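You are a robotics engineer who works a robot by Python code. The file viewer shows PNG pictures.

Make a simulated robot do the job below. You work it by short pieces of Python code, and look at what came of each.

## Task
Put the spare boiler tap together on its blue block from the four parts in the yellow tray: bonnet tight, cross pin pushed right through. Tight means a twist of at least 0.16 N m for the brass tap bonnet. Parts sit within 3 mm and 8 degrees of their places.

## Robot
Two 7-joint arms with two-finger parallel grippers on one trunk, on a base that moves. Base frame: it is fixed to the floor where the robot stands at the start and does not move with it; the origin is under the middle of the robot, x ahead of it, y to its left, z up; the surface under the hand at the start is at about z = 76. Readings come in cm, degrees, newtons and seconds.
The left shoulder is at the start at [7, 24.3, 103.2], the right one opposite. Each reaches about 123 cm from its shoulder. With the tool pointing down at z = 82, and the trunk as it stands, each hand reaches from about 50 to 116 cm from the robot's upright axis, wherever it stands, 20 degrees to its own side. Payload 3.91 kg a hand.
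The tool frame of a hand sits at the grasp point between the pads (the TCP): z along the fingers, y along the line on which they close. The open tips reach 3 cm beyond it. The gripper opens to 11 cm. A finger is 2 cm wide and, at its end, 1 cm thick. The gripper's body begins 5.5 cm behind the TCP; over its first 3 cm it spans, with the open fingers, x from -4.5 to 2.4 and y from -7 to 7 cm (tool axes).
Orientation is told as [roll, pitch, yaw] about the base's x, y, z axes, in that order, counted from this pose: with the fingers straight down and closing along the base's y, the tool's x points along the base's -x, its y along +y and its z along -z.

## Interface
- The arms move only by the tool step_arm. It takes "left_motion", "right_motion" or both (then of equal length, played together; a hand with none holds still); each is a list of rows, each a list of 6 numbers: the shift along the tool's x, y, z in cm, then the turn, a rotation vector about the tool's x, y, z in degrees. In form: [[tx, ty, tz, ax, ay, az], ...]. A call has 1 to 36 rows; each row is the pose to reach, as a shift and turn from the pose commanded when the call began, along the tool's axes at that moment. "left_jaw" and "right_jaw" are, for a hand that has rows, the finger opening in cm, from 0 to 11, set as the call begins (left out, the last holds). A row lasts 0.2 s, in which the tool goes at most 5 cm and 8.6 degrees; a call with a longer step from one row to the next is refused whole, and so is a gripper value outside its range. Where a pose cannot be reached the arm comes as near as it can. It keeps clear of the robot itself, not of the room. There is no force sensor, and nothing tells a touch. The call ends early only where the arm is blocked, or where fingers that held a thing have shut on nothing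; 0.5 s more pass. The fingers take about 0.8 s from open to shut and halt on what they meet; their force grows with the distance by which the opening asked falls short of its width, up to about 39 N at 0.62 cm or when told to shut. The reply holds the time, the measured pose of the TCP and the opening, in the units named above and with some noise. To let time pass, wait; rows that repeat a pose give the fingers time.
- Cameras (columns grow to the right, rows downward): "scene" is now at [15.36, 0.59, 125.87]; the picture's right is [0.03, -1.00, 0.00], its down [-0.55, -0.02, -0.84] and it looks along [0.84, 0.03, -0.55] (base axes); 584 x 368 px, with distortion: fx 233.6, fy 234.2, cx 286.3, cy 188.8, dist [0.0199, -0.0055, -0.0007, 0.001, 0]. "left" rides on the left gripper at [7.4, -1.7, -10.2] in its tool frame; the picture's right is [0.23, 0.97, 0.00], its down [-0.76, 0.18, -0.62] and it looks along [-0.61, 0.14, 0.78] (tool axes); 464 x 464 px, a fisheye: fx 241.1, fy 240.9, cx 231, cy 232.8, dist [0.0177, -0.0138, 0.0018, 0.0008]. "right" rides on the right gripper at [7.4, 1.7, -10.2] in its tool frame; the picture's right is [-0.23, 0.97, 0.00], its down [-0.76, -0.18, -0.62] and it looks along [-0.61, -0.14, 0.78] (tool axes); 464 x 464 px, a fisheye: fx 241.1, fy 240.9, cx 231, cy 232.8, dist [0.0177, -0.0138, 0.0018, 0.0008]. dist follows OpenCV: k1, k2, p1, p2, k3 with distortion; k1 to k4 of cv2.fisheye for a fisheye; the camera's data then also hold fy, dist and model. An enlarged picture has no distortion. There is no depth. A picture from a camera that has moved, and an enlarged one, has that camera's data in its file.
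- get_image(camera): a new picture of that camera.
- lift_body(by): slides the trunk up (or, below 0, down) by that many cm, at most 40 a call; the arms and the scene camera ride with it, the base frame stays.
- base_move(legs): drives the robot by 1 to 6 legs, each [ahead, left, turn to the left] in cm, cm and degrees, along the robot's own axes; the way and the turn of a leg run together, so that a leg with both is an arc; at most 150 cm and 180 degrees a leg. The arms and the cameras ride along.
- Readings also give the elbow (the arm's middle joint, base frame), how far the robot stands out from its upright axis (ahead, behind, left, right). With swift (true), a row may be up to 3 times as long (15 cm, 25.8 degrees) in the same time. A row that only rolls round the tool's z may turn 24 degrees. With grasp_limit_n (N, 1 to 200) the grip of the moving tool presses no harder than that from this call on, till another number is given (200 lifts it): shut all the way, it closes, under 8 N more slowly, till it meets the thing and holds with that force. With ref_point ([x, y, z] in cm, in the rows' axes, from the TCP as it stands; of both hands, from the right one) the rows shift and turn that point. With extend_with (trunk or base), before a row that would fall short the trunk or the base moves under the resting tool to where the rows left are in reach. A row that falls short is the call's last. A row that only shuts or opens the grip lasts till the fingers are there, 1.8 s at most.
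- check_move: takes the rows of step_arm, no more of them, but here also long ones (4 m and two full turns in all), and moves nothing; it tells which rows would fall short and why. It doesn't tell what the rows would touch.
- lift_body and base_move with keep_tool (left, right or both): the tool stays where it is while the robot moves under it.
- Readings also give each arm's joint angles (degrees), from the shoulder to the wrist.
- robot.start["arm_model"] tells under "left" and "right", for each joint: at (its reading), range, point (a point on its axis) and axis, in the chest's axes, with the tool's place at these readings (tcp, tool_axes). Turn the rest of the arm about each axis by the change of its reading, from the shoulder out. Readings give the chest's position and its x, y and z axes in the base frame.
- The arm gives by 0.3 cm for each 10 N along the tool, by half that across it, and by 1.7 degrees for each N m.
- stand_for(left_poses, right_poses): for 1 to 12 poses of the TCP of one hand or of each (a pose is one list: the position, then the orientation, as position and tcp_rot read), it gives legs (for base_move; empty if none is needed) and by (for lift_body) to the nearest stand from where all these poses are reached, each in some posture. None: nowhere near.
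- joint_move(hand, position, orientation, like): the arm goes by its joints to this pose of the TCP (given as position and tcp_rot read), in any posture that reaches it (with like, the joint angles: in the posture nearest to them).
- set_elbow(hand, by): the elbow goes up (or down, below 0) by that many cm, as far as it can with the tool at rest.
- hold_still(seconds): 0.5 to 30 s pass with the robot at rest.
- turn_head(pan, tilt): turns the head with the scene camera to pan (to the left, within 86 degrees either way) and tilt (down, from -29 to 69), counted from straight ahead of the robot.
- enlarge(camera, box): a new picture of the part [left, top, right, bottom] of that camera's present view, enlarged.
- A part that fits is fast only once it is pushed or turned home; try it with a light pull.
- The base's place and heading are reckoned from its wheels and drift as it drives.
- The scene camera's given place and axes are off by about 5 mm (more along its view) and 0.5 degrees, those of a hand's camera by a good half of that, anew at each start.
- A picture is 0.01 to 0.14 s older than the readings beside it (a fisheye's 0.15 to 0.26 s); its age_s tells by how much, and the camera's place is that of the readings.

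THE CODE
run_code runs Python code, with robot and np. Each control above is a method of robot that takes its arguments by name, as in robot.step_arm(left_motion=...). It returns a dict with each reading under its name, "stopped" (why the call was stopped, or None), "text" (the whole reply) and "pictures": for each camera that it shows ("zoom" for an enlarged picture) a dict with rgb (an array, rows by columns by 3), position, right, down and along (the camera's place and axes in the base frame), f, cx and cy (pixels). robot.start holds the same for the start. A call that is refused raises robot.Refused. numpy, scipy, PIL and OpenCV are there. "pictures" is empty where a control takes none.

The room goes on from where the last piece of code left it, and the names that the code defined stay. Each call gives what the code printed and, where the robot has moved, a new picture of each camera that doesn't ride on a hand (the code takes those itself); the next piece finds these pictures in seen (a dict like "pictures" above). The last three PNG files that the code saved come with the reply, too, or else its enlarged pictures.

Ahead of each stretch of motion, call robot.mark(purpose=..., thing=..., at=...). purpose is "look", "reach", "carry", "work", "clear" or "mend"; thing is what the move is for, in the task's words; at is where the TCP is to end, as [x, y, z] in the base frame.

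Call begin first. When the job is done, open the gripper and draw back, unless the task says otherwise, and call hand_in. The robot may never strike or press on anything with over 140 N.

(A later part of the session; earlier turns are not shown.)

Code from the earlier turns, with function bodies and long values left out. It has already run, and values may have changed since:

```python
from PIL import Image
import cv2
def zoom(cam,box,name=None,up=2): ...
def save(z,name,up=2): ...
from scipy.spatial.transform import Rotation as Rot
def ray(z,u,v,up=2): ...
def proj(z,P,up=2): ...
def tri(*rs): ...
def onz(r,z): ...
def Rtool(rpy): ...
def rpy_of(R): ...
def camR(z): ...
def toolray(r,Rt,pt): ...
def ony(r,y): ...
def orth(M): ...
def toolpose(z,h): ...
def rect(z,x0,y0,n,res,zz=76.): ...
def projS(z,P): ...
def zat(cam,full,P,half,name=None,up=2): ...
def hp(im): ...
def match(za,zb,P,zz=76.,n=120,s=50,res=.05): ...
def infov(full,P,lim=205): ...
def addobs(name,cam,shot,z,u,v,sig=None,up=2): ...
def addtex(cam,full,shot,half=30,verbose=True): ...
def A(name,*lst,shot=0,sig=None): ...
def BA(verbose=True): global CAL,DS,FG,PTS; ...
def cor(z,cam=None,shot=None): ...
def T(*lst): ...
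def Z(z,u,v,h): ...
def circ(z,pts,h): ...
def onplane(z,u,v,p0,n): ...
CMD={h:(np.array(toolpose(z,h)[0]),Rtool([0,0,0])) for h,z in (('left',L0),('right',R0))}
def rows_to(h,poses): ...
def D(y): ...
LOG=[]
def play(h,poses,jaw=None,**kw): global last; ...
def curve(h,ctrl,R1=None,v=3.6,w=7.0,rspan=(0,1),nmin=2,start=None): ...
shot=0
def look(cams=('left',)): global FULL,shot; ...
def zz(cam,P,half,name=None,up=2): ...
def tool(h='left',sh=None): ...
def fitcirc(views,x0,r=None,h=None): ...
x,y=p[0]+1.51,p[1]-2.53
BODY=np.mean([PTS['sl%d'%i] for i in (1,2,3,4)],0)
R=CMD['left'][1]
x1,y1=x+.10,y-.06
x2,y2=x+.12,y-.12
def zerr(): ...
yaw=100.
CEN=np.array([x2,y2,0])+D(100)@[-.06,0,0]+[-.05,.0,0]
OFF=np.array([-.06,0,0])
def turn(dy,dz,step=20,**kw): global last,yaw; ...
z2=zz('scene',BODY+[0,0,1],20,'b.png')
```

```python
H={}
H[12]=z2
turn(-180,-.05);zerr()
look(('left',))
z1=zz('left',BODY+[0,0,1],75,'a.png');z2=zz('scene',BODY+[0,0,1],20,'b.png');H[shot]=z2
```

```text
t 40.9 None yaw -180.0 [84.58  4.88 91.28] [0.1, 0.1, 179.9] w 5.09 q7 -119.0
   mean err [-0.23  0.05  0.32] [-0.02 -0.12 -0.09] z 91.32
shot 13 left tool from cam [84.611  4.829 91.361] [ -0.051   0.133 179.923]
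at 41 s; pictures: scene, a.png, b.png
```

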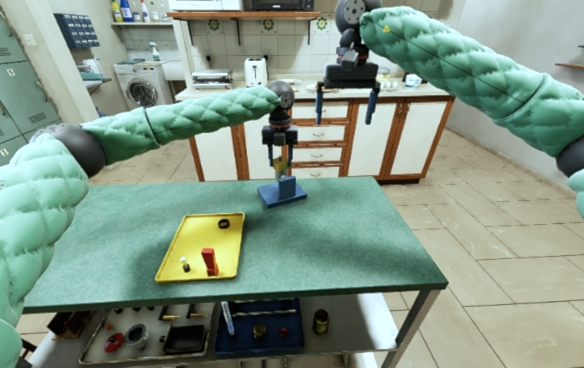

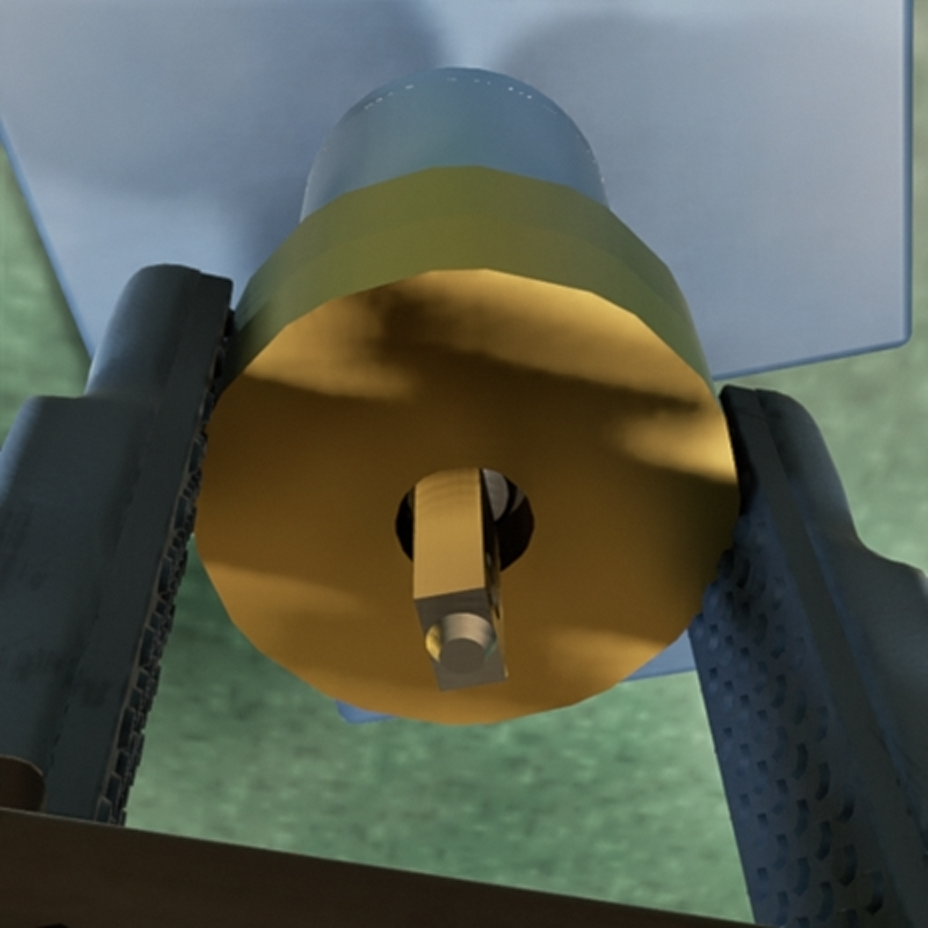

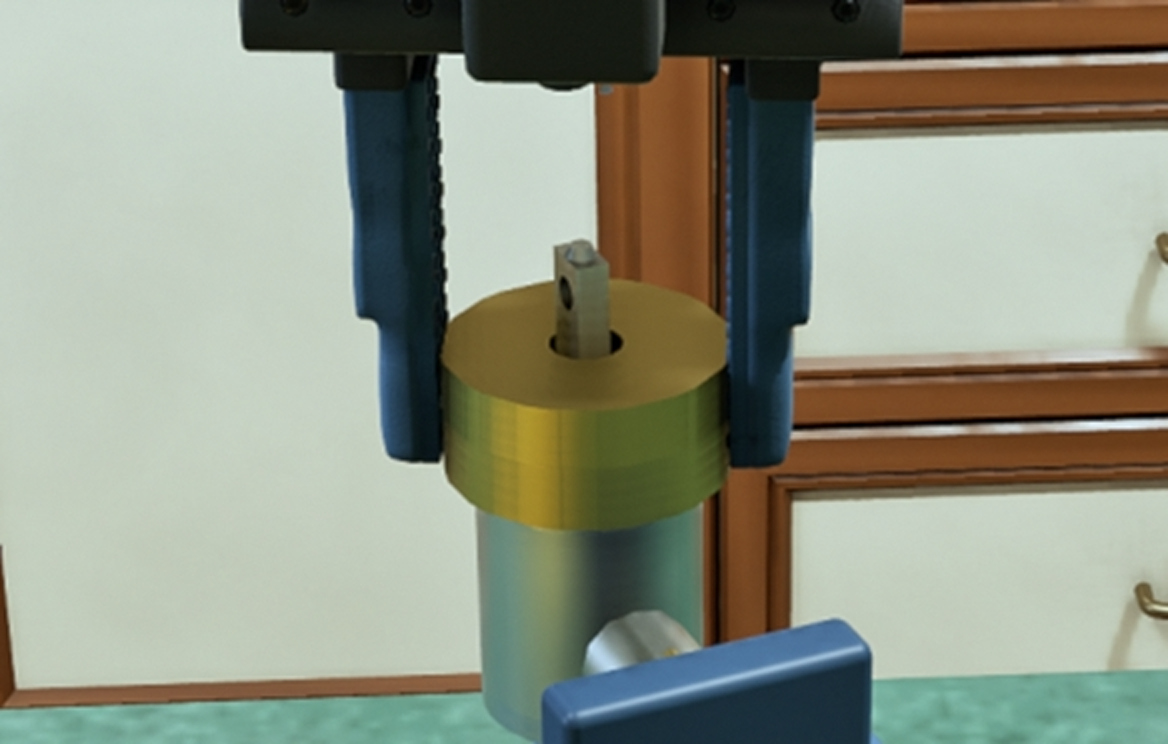

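```python
def sub(c):
    i,j=np.unravel_index(c.argmax(),c.shape)
    return np.array([j+.5*(c[i,j-1]-c[i,j+1])/(c[i,j-1]-2*c[i,j]+c[i,j+1]),i+.5*(c[i-1,j]-c[i+1,j])/(c[i-1,j]-2*c[i,j]+c[i+1,j])]),c[i,j]
def shift(za,zb,box,s=30):
    l,t,r,b=[v//2 for v in box];a=za['rgb'][t:b,l:r];B=np.pad(zb['rgb'],((s,s),(s,s),(0,0)),mode='edge')[t:b+2*s,l:r+2*s]
    d,q=sub(cv2.matchTemplate(B,a,cv2.TM_CCOEFF_NORMED));return 2*(d-s),q
def sunk(z):
    w,q=shift(H[12],z,(700,600,890,690));b,q2=shift(H[12],z,(480,470,680,545));print('wall',w.round(1),round(q,2),'bonnet',b.round(1),round(q2,2),'sunk cm',round((b-w)[1]/49,3))
sunk(H[13])
turn(-46,-.03);zerr();look(());sunk(zz('scene',BODY+[0,0,1],20,'a.png'))
p,R=CMD['left'];play('left',[(p+[0,0,d],R) for d in (.25,.5,.55)]);zerr()
look(());sunk(zz('scene',BODY+[0,0,1],20,'b.png'))
```

```text
wall [0.7 7.3] 0.99 bonnet [ 0.4 11.7] 0.99 sunk cm 0.089
t 42.0 None yaw -226.0 [84.72  4.84 91.11] [0.1, 0.1, 134.1] w 5.09 q7 -164.8
   mean err [-0.12  0.06  0.22] [-0.15  0.    0.06] z 91.19
wall [1.1 5.5] 0.99 bonnet [-1.3 12.8] 0.93 sunk cm 0.149
t 42.6 stopped None | pos [84.72  4.85 91.11] rot [0.1, 0.1, 134.0] w 5.09 | err [-0.09  0.08 -0.41] [-0.14  0.   -0.  ] | q [92.2, 28.2, -84.3, 89.2, 91.3, -96.4, -164.8] chest [1.01, -0.03, 102.88]
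   mean err [-0.11  0.06 -0.33] [-0.14  0.03 -0.01] z 91.19
wall [1.2 3.5] 0.99 bonnet [-1.3 10.5] 0.93 sunk cm 0.144
at 43 s; pictures: scene, a.png, b.png
```

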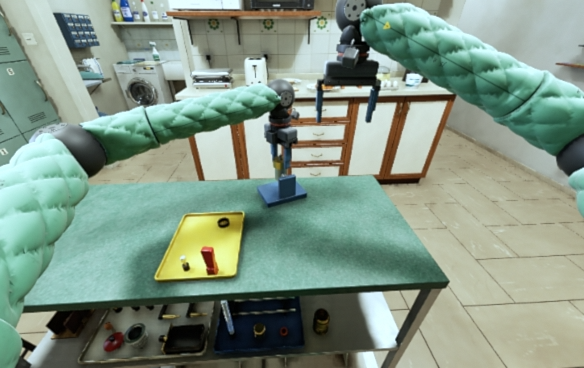

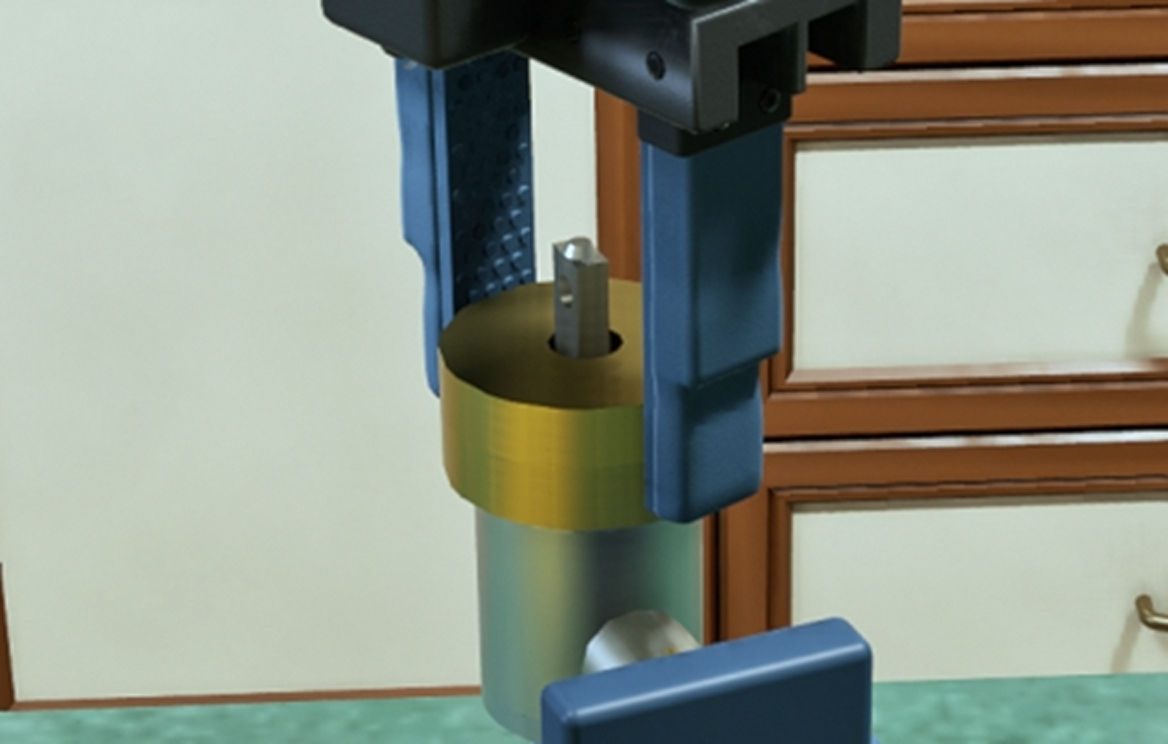

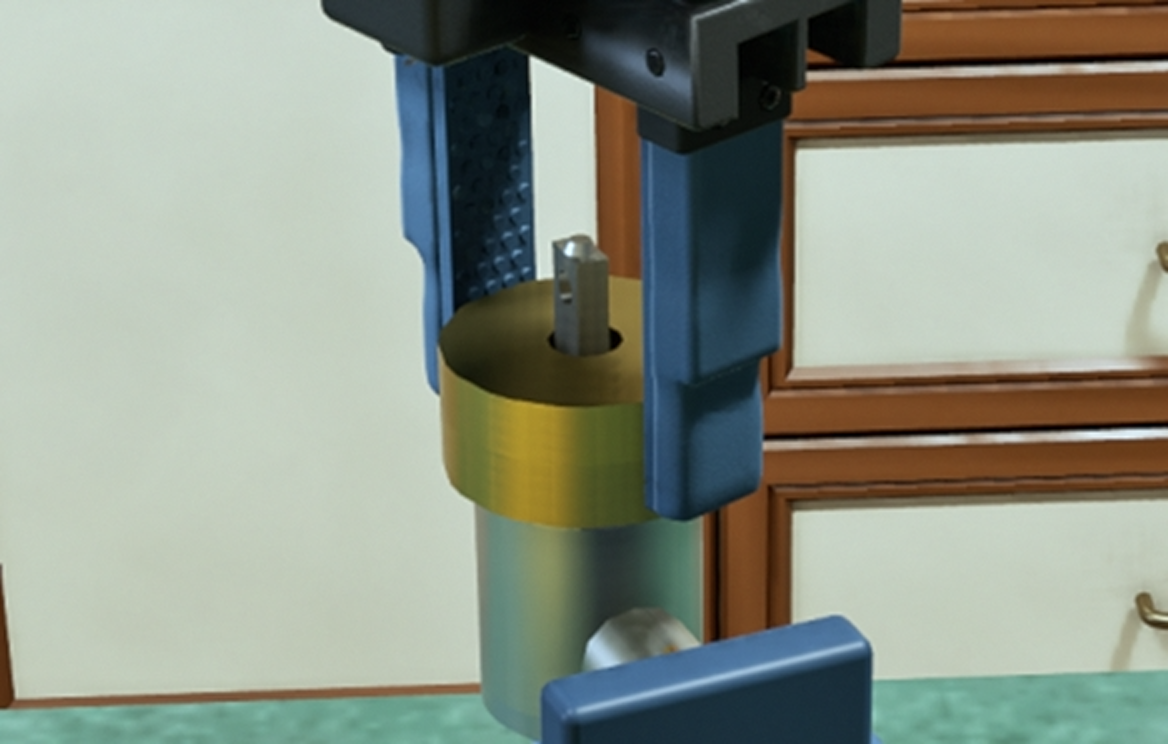

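```python
play('left',[CMD['left']],jaw=6.8)
CEN=CEN+[-.04,.03,0];OFF=np.zeros(3)
turn(330,-.3,step=23.5);zerr()
play('left',[CMD['left']],jaw=0,grasp_limit_n=9);zerr()
BOX=[160,130,310,280]
ref=zoom('left',BOX,'a.png')
turn(-164,-.2);zerr()
look(('left',));sunk(zz('scene',BODY+[0,0,1],20,'c.png'));z1=zoom('left',BOX,'b.png')
```

```text
t 43.4 stopped None | pos [84.76  4.87 91.4 ] rot [0.1, 0.0, 134.0] w 6.8 | err [-0.05  0.1  -0.12] [-0.07  0.07  0.  ] | q [92.3, 28.2, -84.2, 89.1, 91.4, -96.6, -164.9] chest [1.23, 0.03, 102.91]
t 47.1 None yaw 104.0 [84.66  5.02 91.18] [-0.4, -0.2, 103.9] w 6.8 q7 165.1
   mean err [-0.14  0.15  0.01] [ 0.26 -0.35 -0.08] z 91.23
t 48.8 stopped None | pos [84.6   4.98 91.13] rot [-0.1, -0.1, 103.9] w 5.14 | err [-0.13  0.14 -0.09] [ 0.12 -0.07 -0.1 ] | q [95.2, 28.5, -88.7, 89.5, 93.9, -93.5, 165.1] chest [1.1, -0.08, 103.11]
   mean err [-0.13  0.09  0.05] [ 0.09 -0.06 -0.09] z 91.27
t 51.2 None yaw -60.0 [84.75  4.68 91.08] [0.3, -0.4, -60.5] w 5.14 q7 0.8
   mean err [-0.05 -0.14  0.07] [-0.17 -0.4  -0.5 ] z 91.09
shot 16 left tool from cam [84.607  4.708 91.104] [  0.224  -0.287 -60.495]
wall [-0.7  0.3] 0.99 bonnet [-1.1 14.2] 0.85 sunk cm 0.283
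at 51 s; pictures: scene, a.png, c.png, b.png
```

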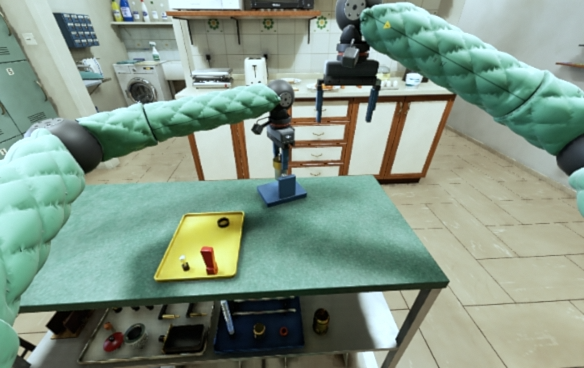

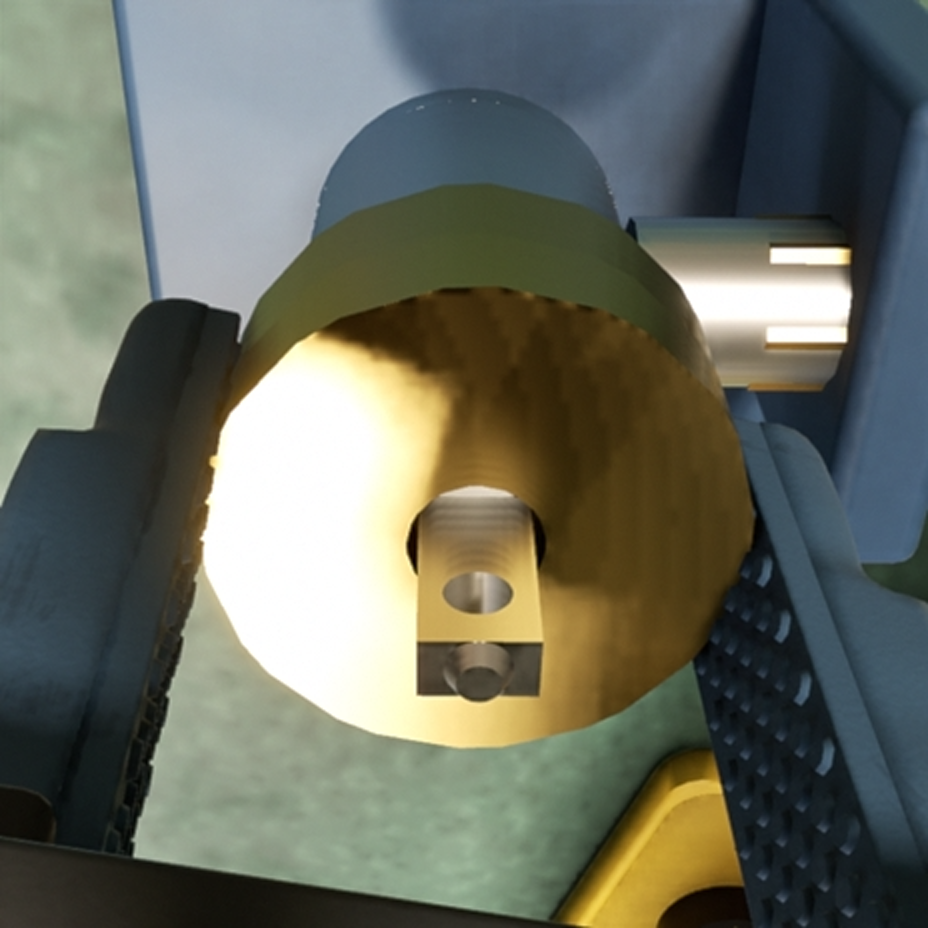

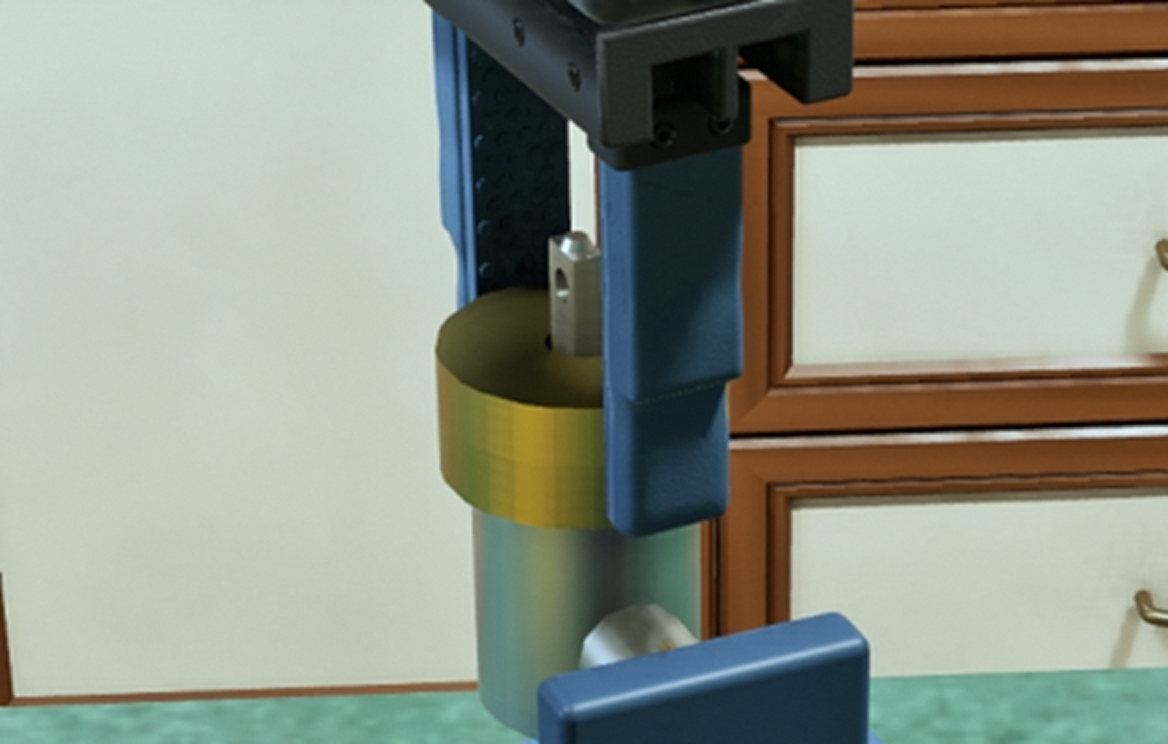

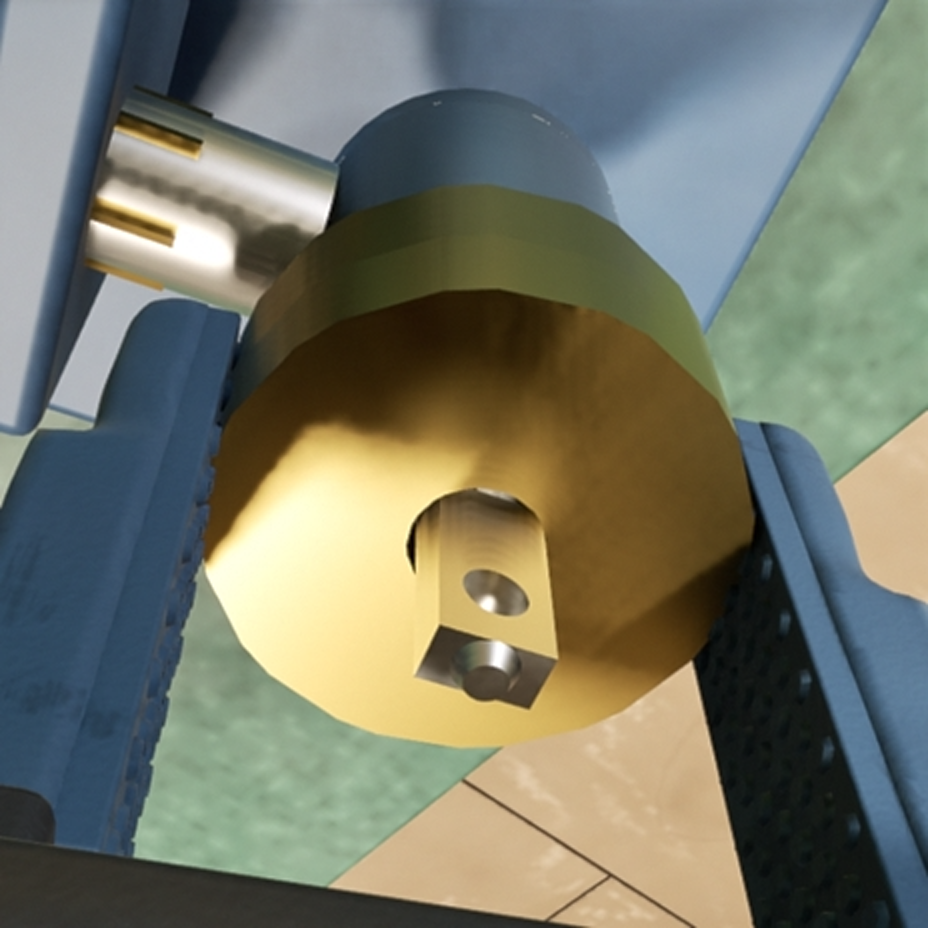

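```python
turn(-90,-.07);e,a=zerr()
look(('left',));zs=zz('scene',BODY+[0,0,1],20,'a.png');sunk(zs)
w,q=shift(H[12],zs,(700,600,890,690))
if a[2]<.45 and q>.95 and abs(w[0])<8:
    turn(-76,-.06);zerr()
    look(('left',));sunk(zz('scene',BODY+[0,0,1],20,'c.png'))
z1=zoom('left',BOX,'b.png')
```

```text
t 52.7 None yaw -150.0 [84.53  4.8  90.98] [0.0, 0.0, -150.2] w 5.14 q7 -89.0
   mean err [-0.22 -0.12  0.08] [ 0.08 -0.01 -0.23] z 91.03
shot 17 left tool from cam [84.49   4.636 91.084] [  -0.116    0.101 -150.256]
wall [0.4 6.6] 1.0 bonnet [ 1.7 20.6] 0.96 sunk cm 0.284
t 54.1 None yaw -226.0 [84.56  4.91 90.85] [-0.1, 0.0, 133.7] w 5.14 q7 -165.2
   mean err [-0.2   0.06  0.08] [ 0.03 -0.15 -0.42] z 90.97
shot 18 left tool from cam [84.502  4.89  91.085] [ -0.159   0.161 133.467]
wall [2.6 2.4] 0.99 bonnet [-0.8 18.6] 0.89 sunk cm 0.331
at 54 s; pictures: scene, a.png, c.png, b.png
```

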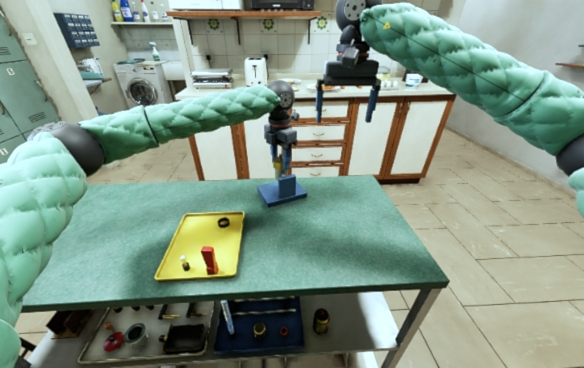

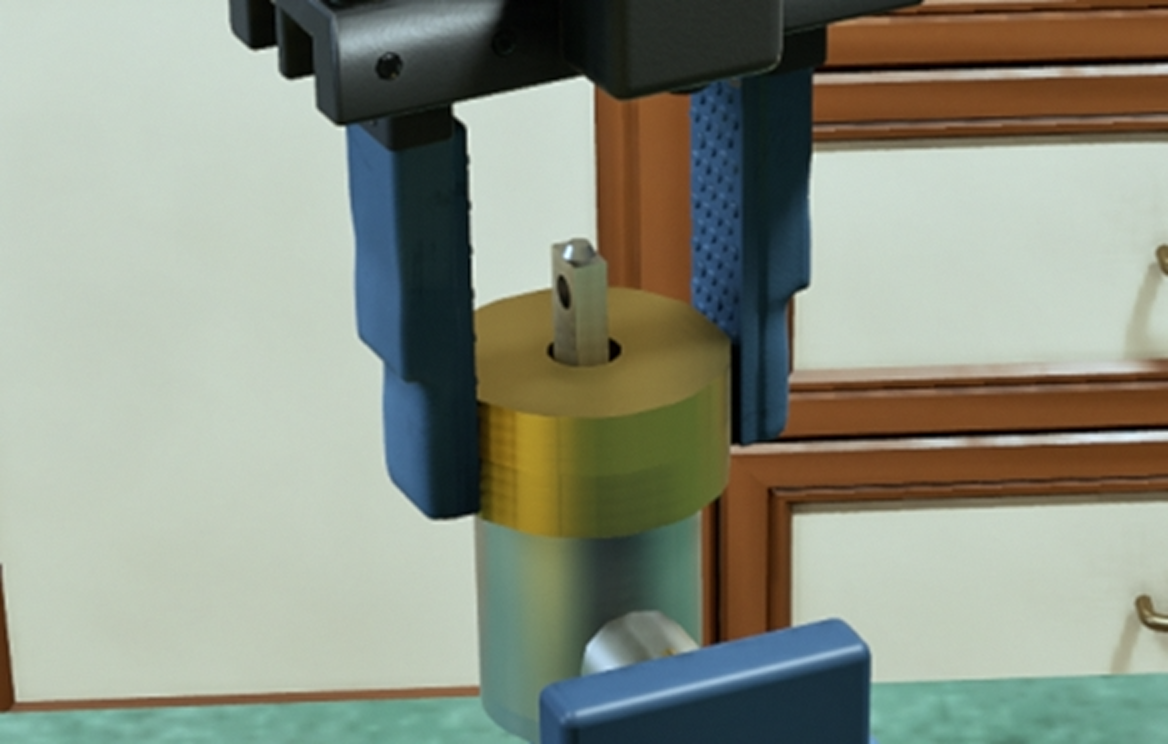

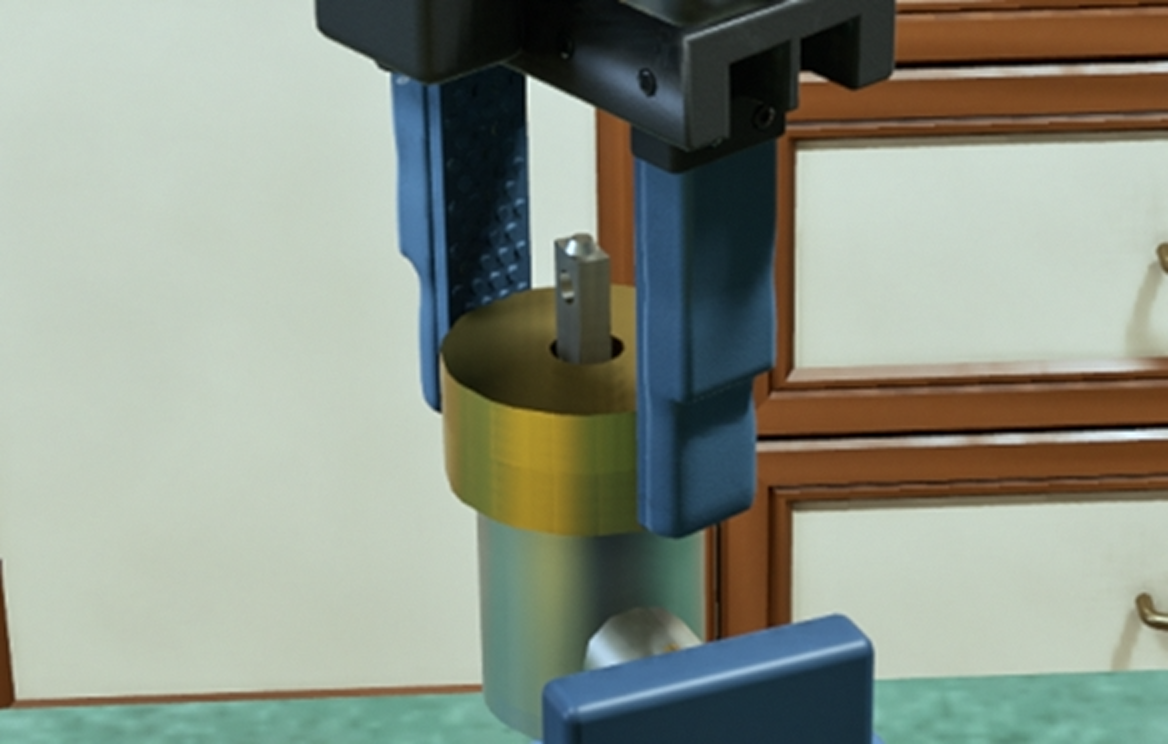

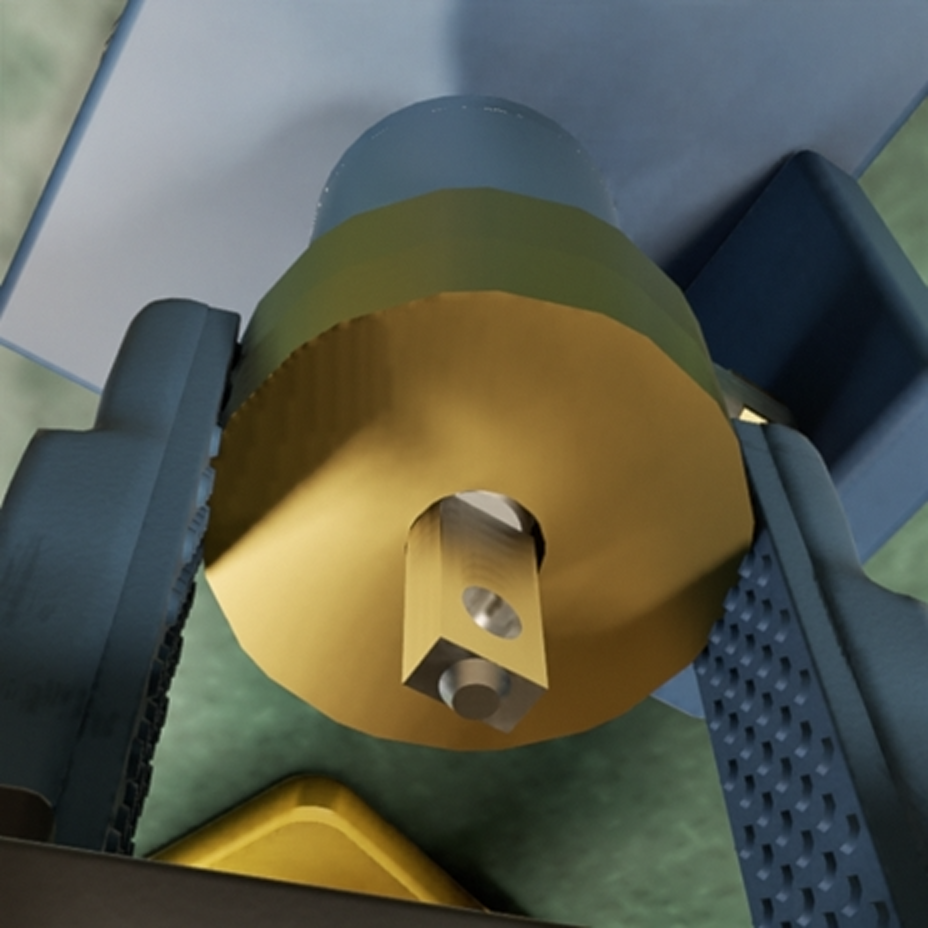

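```python
def regrip(dz=0.05,lim=9):
    play('left',[CMD['left']],jaw=6.8)
    turn(330,dz,step=23.5)
    play('left',[CMD['left']],jaw=0,grasp_limit_n=lim);zerr()
def stroke(parts):
    ims=[zoom('left',BOX)['rgb']];w0=last['left_width']
    for dy in parts:
        turn(dy,dy/360*.2);e,a=zerr()
        look(('left',));zs=zz('scene',BODY+[0,0,1],20,'a.png');sunk(zs);ims.append(zoom('left',BOX)['rgb'])
        w,q=shift(H[12],zs,(700,600,890,690))
        if last['stopped'] or a[2]>.35 or q<.95 or abs(w[0])>8 or abs(last['left_width']-w0)>.025: print('resists');break
    Image.fromarray(np.hstack(ims)).save('b.png')
regrip();stroke([-104,-120,-106])
```

```text
t 55.0 stopped None | pos [84.58  4.98 90.85] rot [0.0, -0.1, 134.0] w 6.81 | err [-0.15  0.14 -0.04] [0.07 0.07 0.  ] | q [92.6, 28.3, -85.2, 89.3, 91.7, -95.8, -164.8] chest [1.14, -0.08, 102.85]
t 58.7 None yaw 104.0 [84.51  5.01 90.92] [-0.4, -0.2, 103.9] w 6.81 q7 165.1
t 60.4 stopped None | pos [84.54  5.04 90.88] rot [-0.2, -0.2, 104.0] w 5.11 | err [-0.19  0.2  -0.06] [ 0.24 -0.15 -0.  ] | q [94.7, 28.6, -88.4, 89.6, 93.5, -93.6, 165.1] chest [1.13, 0.01, 103.18]
   mean err [-0.17  0.22  0.08] [ 0.11 -0.1   0.01] z 91.02
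t 62.2 None yaw 0.0 [84.81  4.9  90.85] [-0.1, -0.5, -0.2] w 5.11 q7 61.0
   mean err [0.07 0.01 0.03] [-0.06 -0.41 -0.19] z 90.92
shot 19 left tool from cam [84.791  4.795 90.981] [-0.009 -0.315 -0.18 ]
wall [ 0.6 -3.3] 0.99 bonnet [ 0.2 14.1] 1.0 sunk cm 0.354
t 63.9 None yaw -120.0 [84.63  4.68 90.73] [0.1, 0.0, -120.1] w 5.11 q7 -58.8
   mean err [-0.17 -0.15 -0.01] [-0.   -0.13 -0.11] z 90.81
shot 20 left tool from cam [84.48   4.69  90.888] [   0.122    0.12  -120.124]
Traceback (most recent call last):
  File "code38", line 9, in stroke
    look(('left',));zs=zz('scene',BODY+[0,0,1],20,'a.png');sunk(zs);ims.append(zoom('left',BOX)['rgb'])
                                                           ~~~~^^^^
  File "code35", line 8, in sunk
    w,q=shift(H[12],z,(700,600,890,690));b,q2=shift(H[12],z,(480,470,680,545));print('wall',w.round(1),round(q,2),'bonnet',b.round(1),round(q2,2),'sunk cm',round((b-w)[1]/49,3))
                                              ~~~~~^^^^^^^^^^^^^^^^^^^^^^^^^^^
  File "code35", line 6, in shift
    d,q=sub(cv2.matchTemplate(B,a,cv2.TM_CCOEFF_NORMED));return 2*(d-s),q
        ~~~^^^^^^^^^^^^^^^^^^^^^^^^^^^^^^^^^^^^^^^^^^^^^
  File "code35", line 3, in sub
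    return np.array([j+.5*(c[i,j-1]-c[i,j+1])/(c[i,j-1]-2*c[i,j]+c[i,j+1]),i+.5*(c[i-1,j]-c[i+1,j])/(c[i-1,j]-2*c[i,j]+c[i+1,j])]),c[i,j]
                                                                                          ~^^^^^^^
IndexError: index 61 is out of bounds for axis 0 with size 61
at 64 s; pictures: scene, a.png
```

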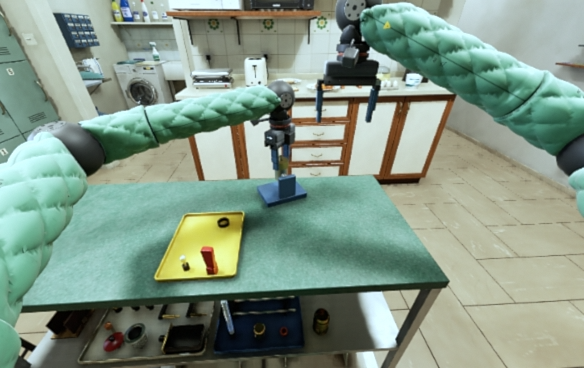

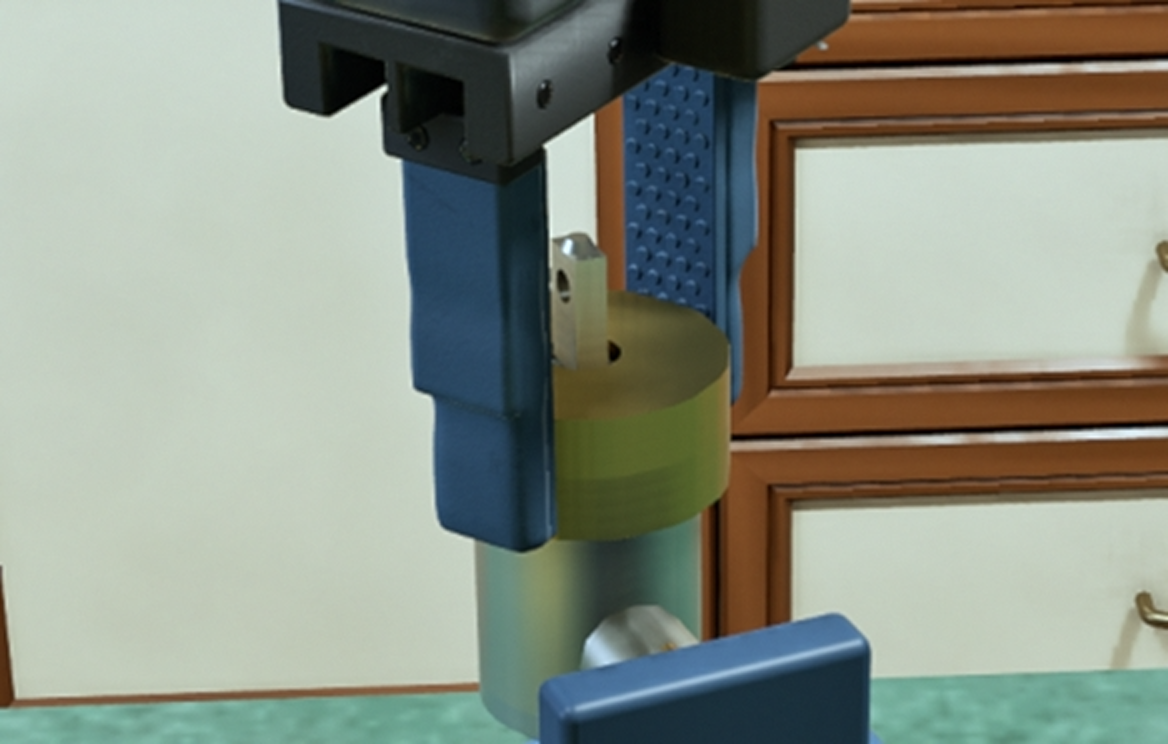

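```python
_sub=sub
def sub(c):
    try: return _sub(c)
    except IndexError: return np.array([np.nan,np.nan]),0.
stroke([-106])
```

```text
t 65.6 None yaw -226.0 [84.45  5.06 90.73] [0.0, -0.1, 133.9] w 5.11 q7 -164.8
   mean err [-0.24  0.21  0.07] [ 0.05 -0.01 -0.09] z 90.83
shot 21 left tool from cam [84.525  5.038 90.932] [ -0.091   0.039 133.913]
wall [ 2.7 14.5] 0.99 bonnet [ 1.  39.9] 0.88 sunk cm 0.519
at 66 s; pictures: scene, a.png, b.png
```

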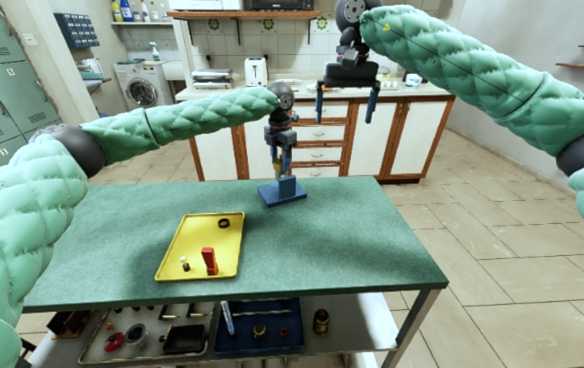

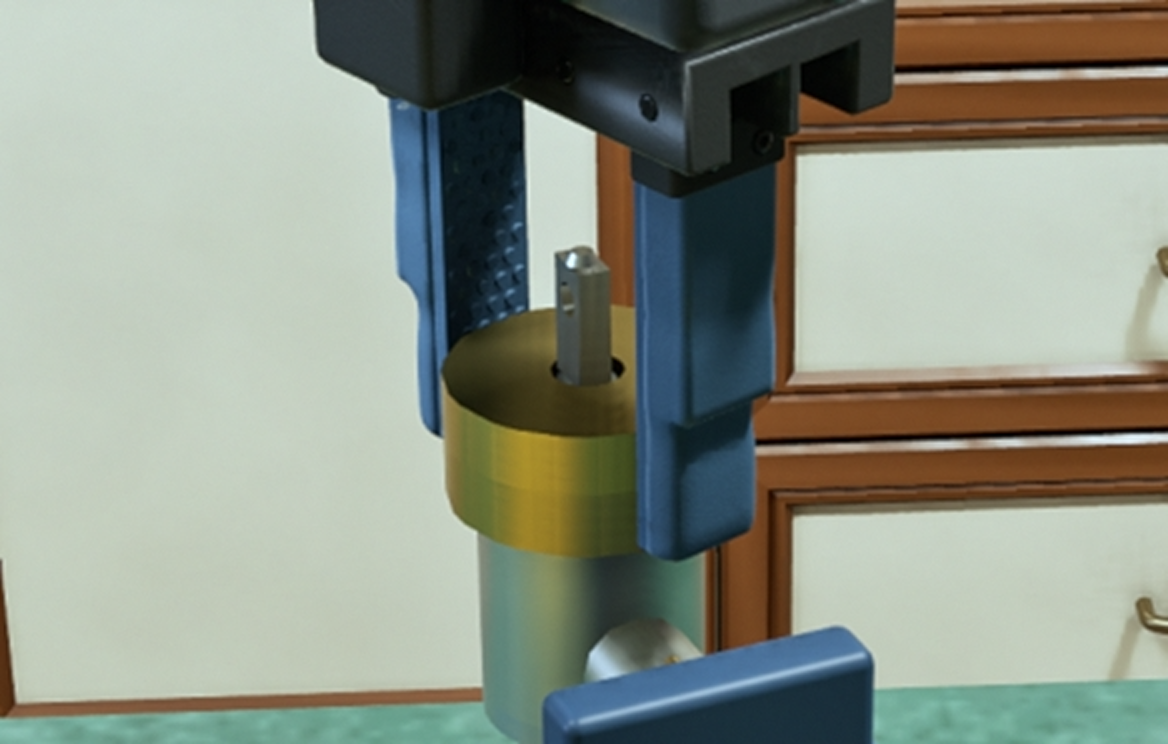

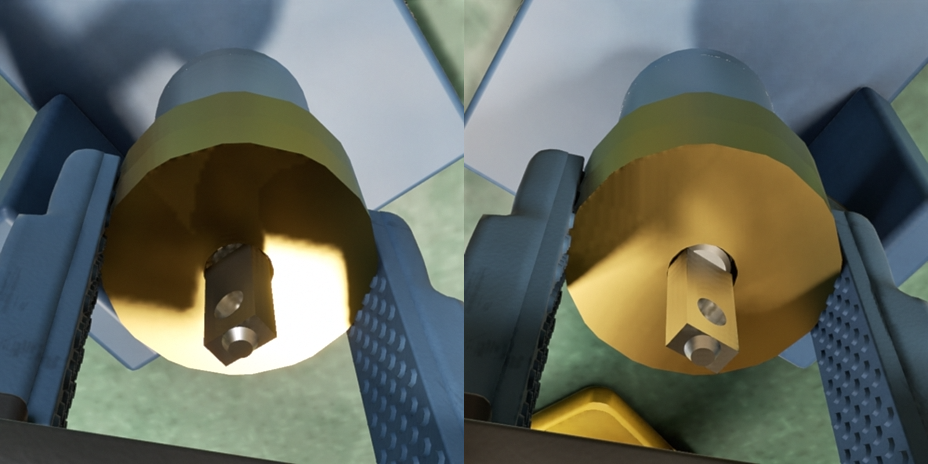

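```python
regrip();stroke([-74,-60,-60,-68,-68])
```

```text
t 66.4 stopped None | pos [84.66  4.96 90.79] rot [0.0, -0.1, 133.8] w 6.8 | err [-0.07  0.12  0.03] [ 0.07  0.07 -0.2 ] | q [92.0, 28.3, -84.8, 89.3, 91.3, -96.0, -165.0] chest [1.1, 0.05, 103.03]
t 70.0 None yaw 104.0 [84.65  4.99 90.78] [-0.1, -0.3, 104.0] w 6.8 q7 165.1
t 71.7 stopped None | pos [84.54  5.09 90.76] rot [-0.2, -0.1, 104.0] w 5.09 | err [-0.19  0.25 -0.05] [ 0.15 -0.17 -0.  ] | q [94.5, 28.6, -88.2, 89.6, 93.2, -93.7, 165.1] chest [1.11, -0.21, 103.06]
   mean err [-0.16  0.23 -0.02] [ 0.07 -0.17 -0.01] z 90.78
t 73.1 None yaw 30.0 [84.7   4.87 90.78] [0.0, -0.2, 29.9] w 5.09 q7 91.0
   mean err [0.07 0.03 0.07] [ 0.02 -0.16 -0.12] z 90.84
shot 22 left tool from cam [84.89   4.872 90.898] [-0.128 -0.094 29.869]
wall [2.1 4.5] 0.99 bonnet [ 4.1 30.5] 0.98 sunk cm 0.531
t 74.4 None yaw -30.0 [84.61  4.81 90.71] [0.1, -0.2, -29.7] w 5.23 q7 31.8
   mean err [-0.19 -0.   -0.02] [ 0.03 -0.15  0.37] z 90.71
shot 23 left tool from cam [84.463  4.866 90.707] [  0.102  -0.029 -29.553]
wall [-0.2  6.9] 0.99 bonnet [ 2.7 32.1] 0.96 sunk cm 0.516
resists
at 74 s; pictures: scene, a.png, b.png
```

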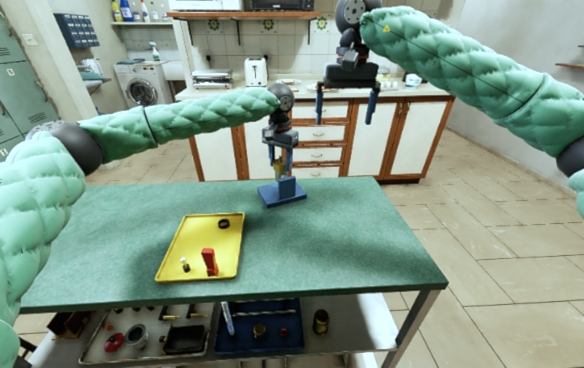

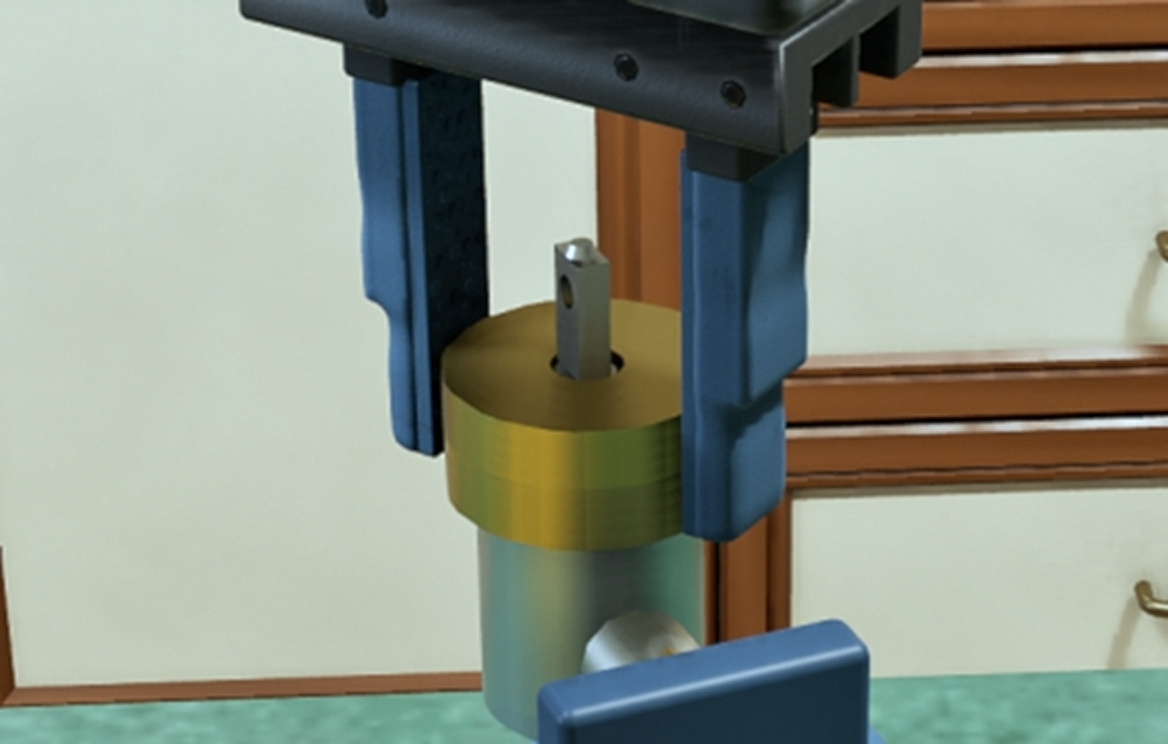

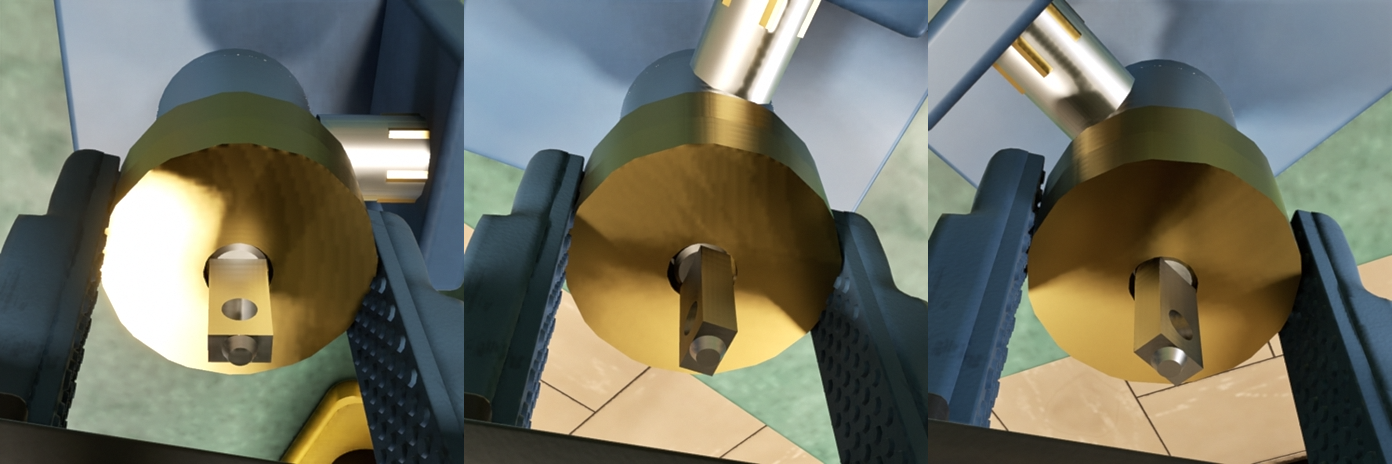

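```python
last=robot.hold_still(seconds=.5);print(last['left_position'],last['left_tcp_rot'],last['left_width'],last['left_joint angles'])
look(('left',));F1=FULL['left']
BX=[[90,50,170,130],[190,20,270,100],[300,50,380,130],[360,140,440,220],[30,130,110,210],[330,200,400,270]]
Za=[zoom('left',b) for b in BX];zoom('left',BOX,'a.png')
robot.mark(purpose='clear',thing='brass tap bonnet',at=[84.7,4.85,97])
play('left',[CMD['left']],jaw=6.8,grasp_limit_n=200);zerr()
look(('left',));F2=FULL['left'];Zb=[zoom('left',b) for b in BX];zb=zoom('left',BOX,'b.png');zb['cam']='left';zb['shot']=shot
PP=[];DD=[]
for a,b in zip(Za,Zb):
    a=cor(a,'left');b2=dict(a);b2['rgb']=b['rgb'];P=onz(ray(a,464,464),76.1);m=match(a,b2,P,zz=76.1,n=80,s=20)
    print(P,m)
    if m and m[0]>.6: PP.append(P[:2]);DD.append(m[1][:2])
PP=np.array(PP);DD=np.array(DD);q=PP-PP.mean(0);d=DD-DD.mean(0)
print('spring-back deg',np.degrees((q[:,0]*d[:,1]-q[:,1]*d[:,0]).sum()/(q**2).sum()))
save(F2,'c.png')
```

```text
[84.61, 4.81, 90.71] [0.1, -0.2, -29.7] 5.23 [93.0, 28.6, -86.5, 89.8, 91.9, -94.5, 31.8]
shot 24 left tool from cam [84.463  4.867 90.707] [  0.106  -0.027 -29.553]
t 75.7 stopped None | pos [84.62  4.84 90.73] rot [0.1, -0.1, -30.1] w 6.82 | err [-0.11  0.   -0.  ] [ 0.04 -0.14 -0.1 ] | q [93.0, 28.6, -86.5, 89.8, 91.9, -94.5, 31.3] chest [1.18, -0.11, 103.26]
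   mean err [-0.15  0.05  0.02] [ 0.09 -0.09 -0.11] z 90.75
shot 25 left tool from cam [84.545  4.935 90.77 ] [  0.14    0.03  -30.118]
[74.277 -3.797 76.1  ] (0.9382036328315735, array([ 0.103, -0.101,  0.   ]))
[75.562  7.049 76.1  ] (0.9462361931800842, array([ 0.011, -0.131,  0.   ]))
[80.495 18.055 76.1  ] (0.9506765007972717, array([-0.075, -0.125,  0.   ]))
[93.03  26.286 76.1  ] (0.9911549091339111, array([-0.154, -0.052,  0.   ]))
[ 79.248 -16.045  76.1  ] (0.9600260853767395, array([ 0.153, -0.028,  0.   ]))
[102.176  20.481  76.1  ] None
spring-back deg 0.38200736420477455
at 76 s; pictures: scene, a.png, b.png, c.png
```

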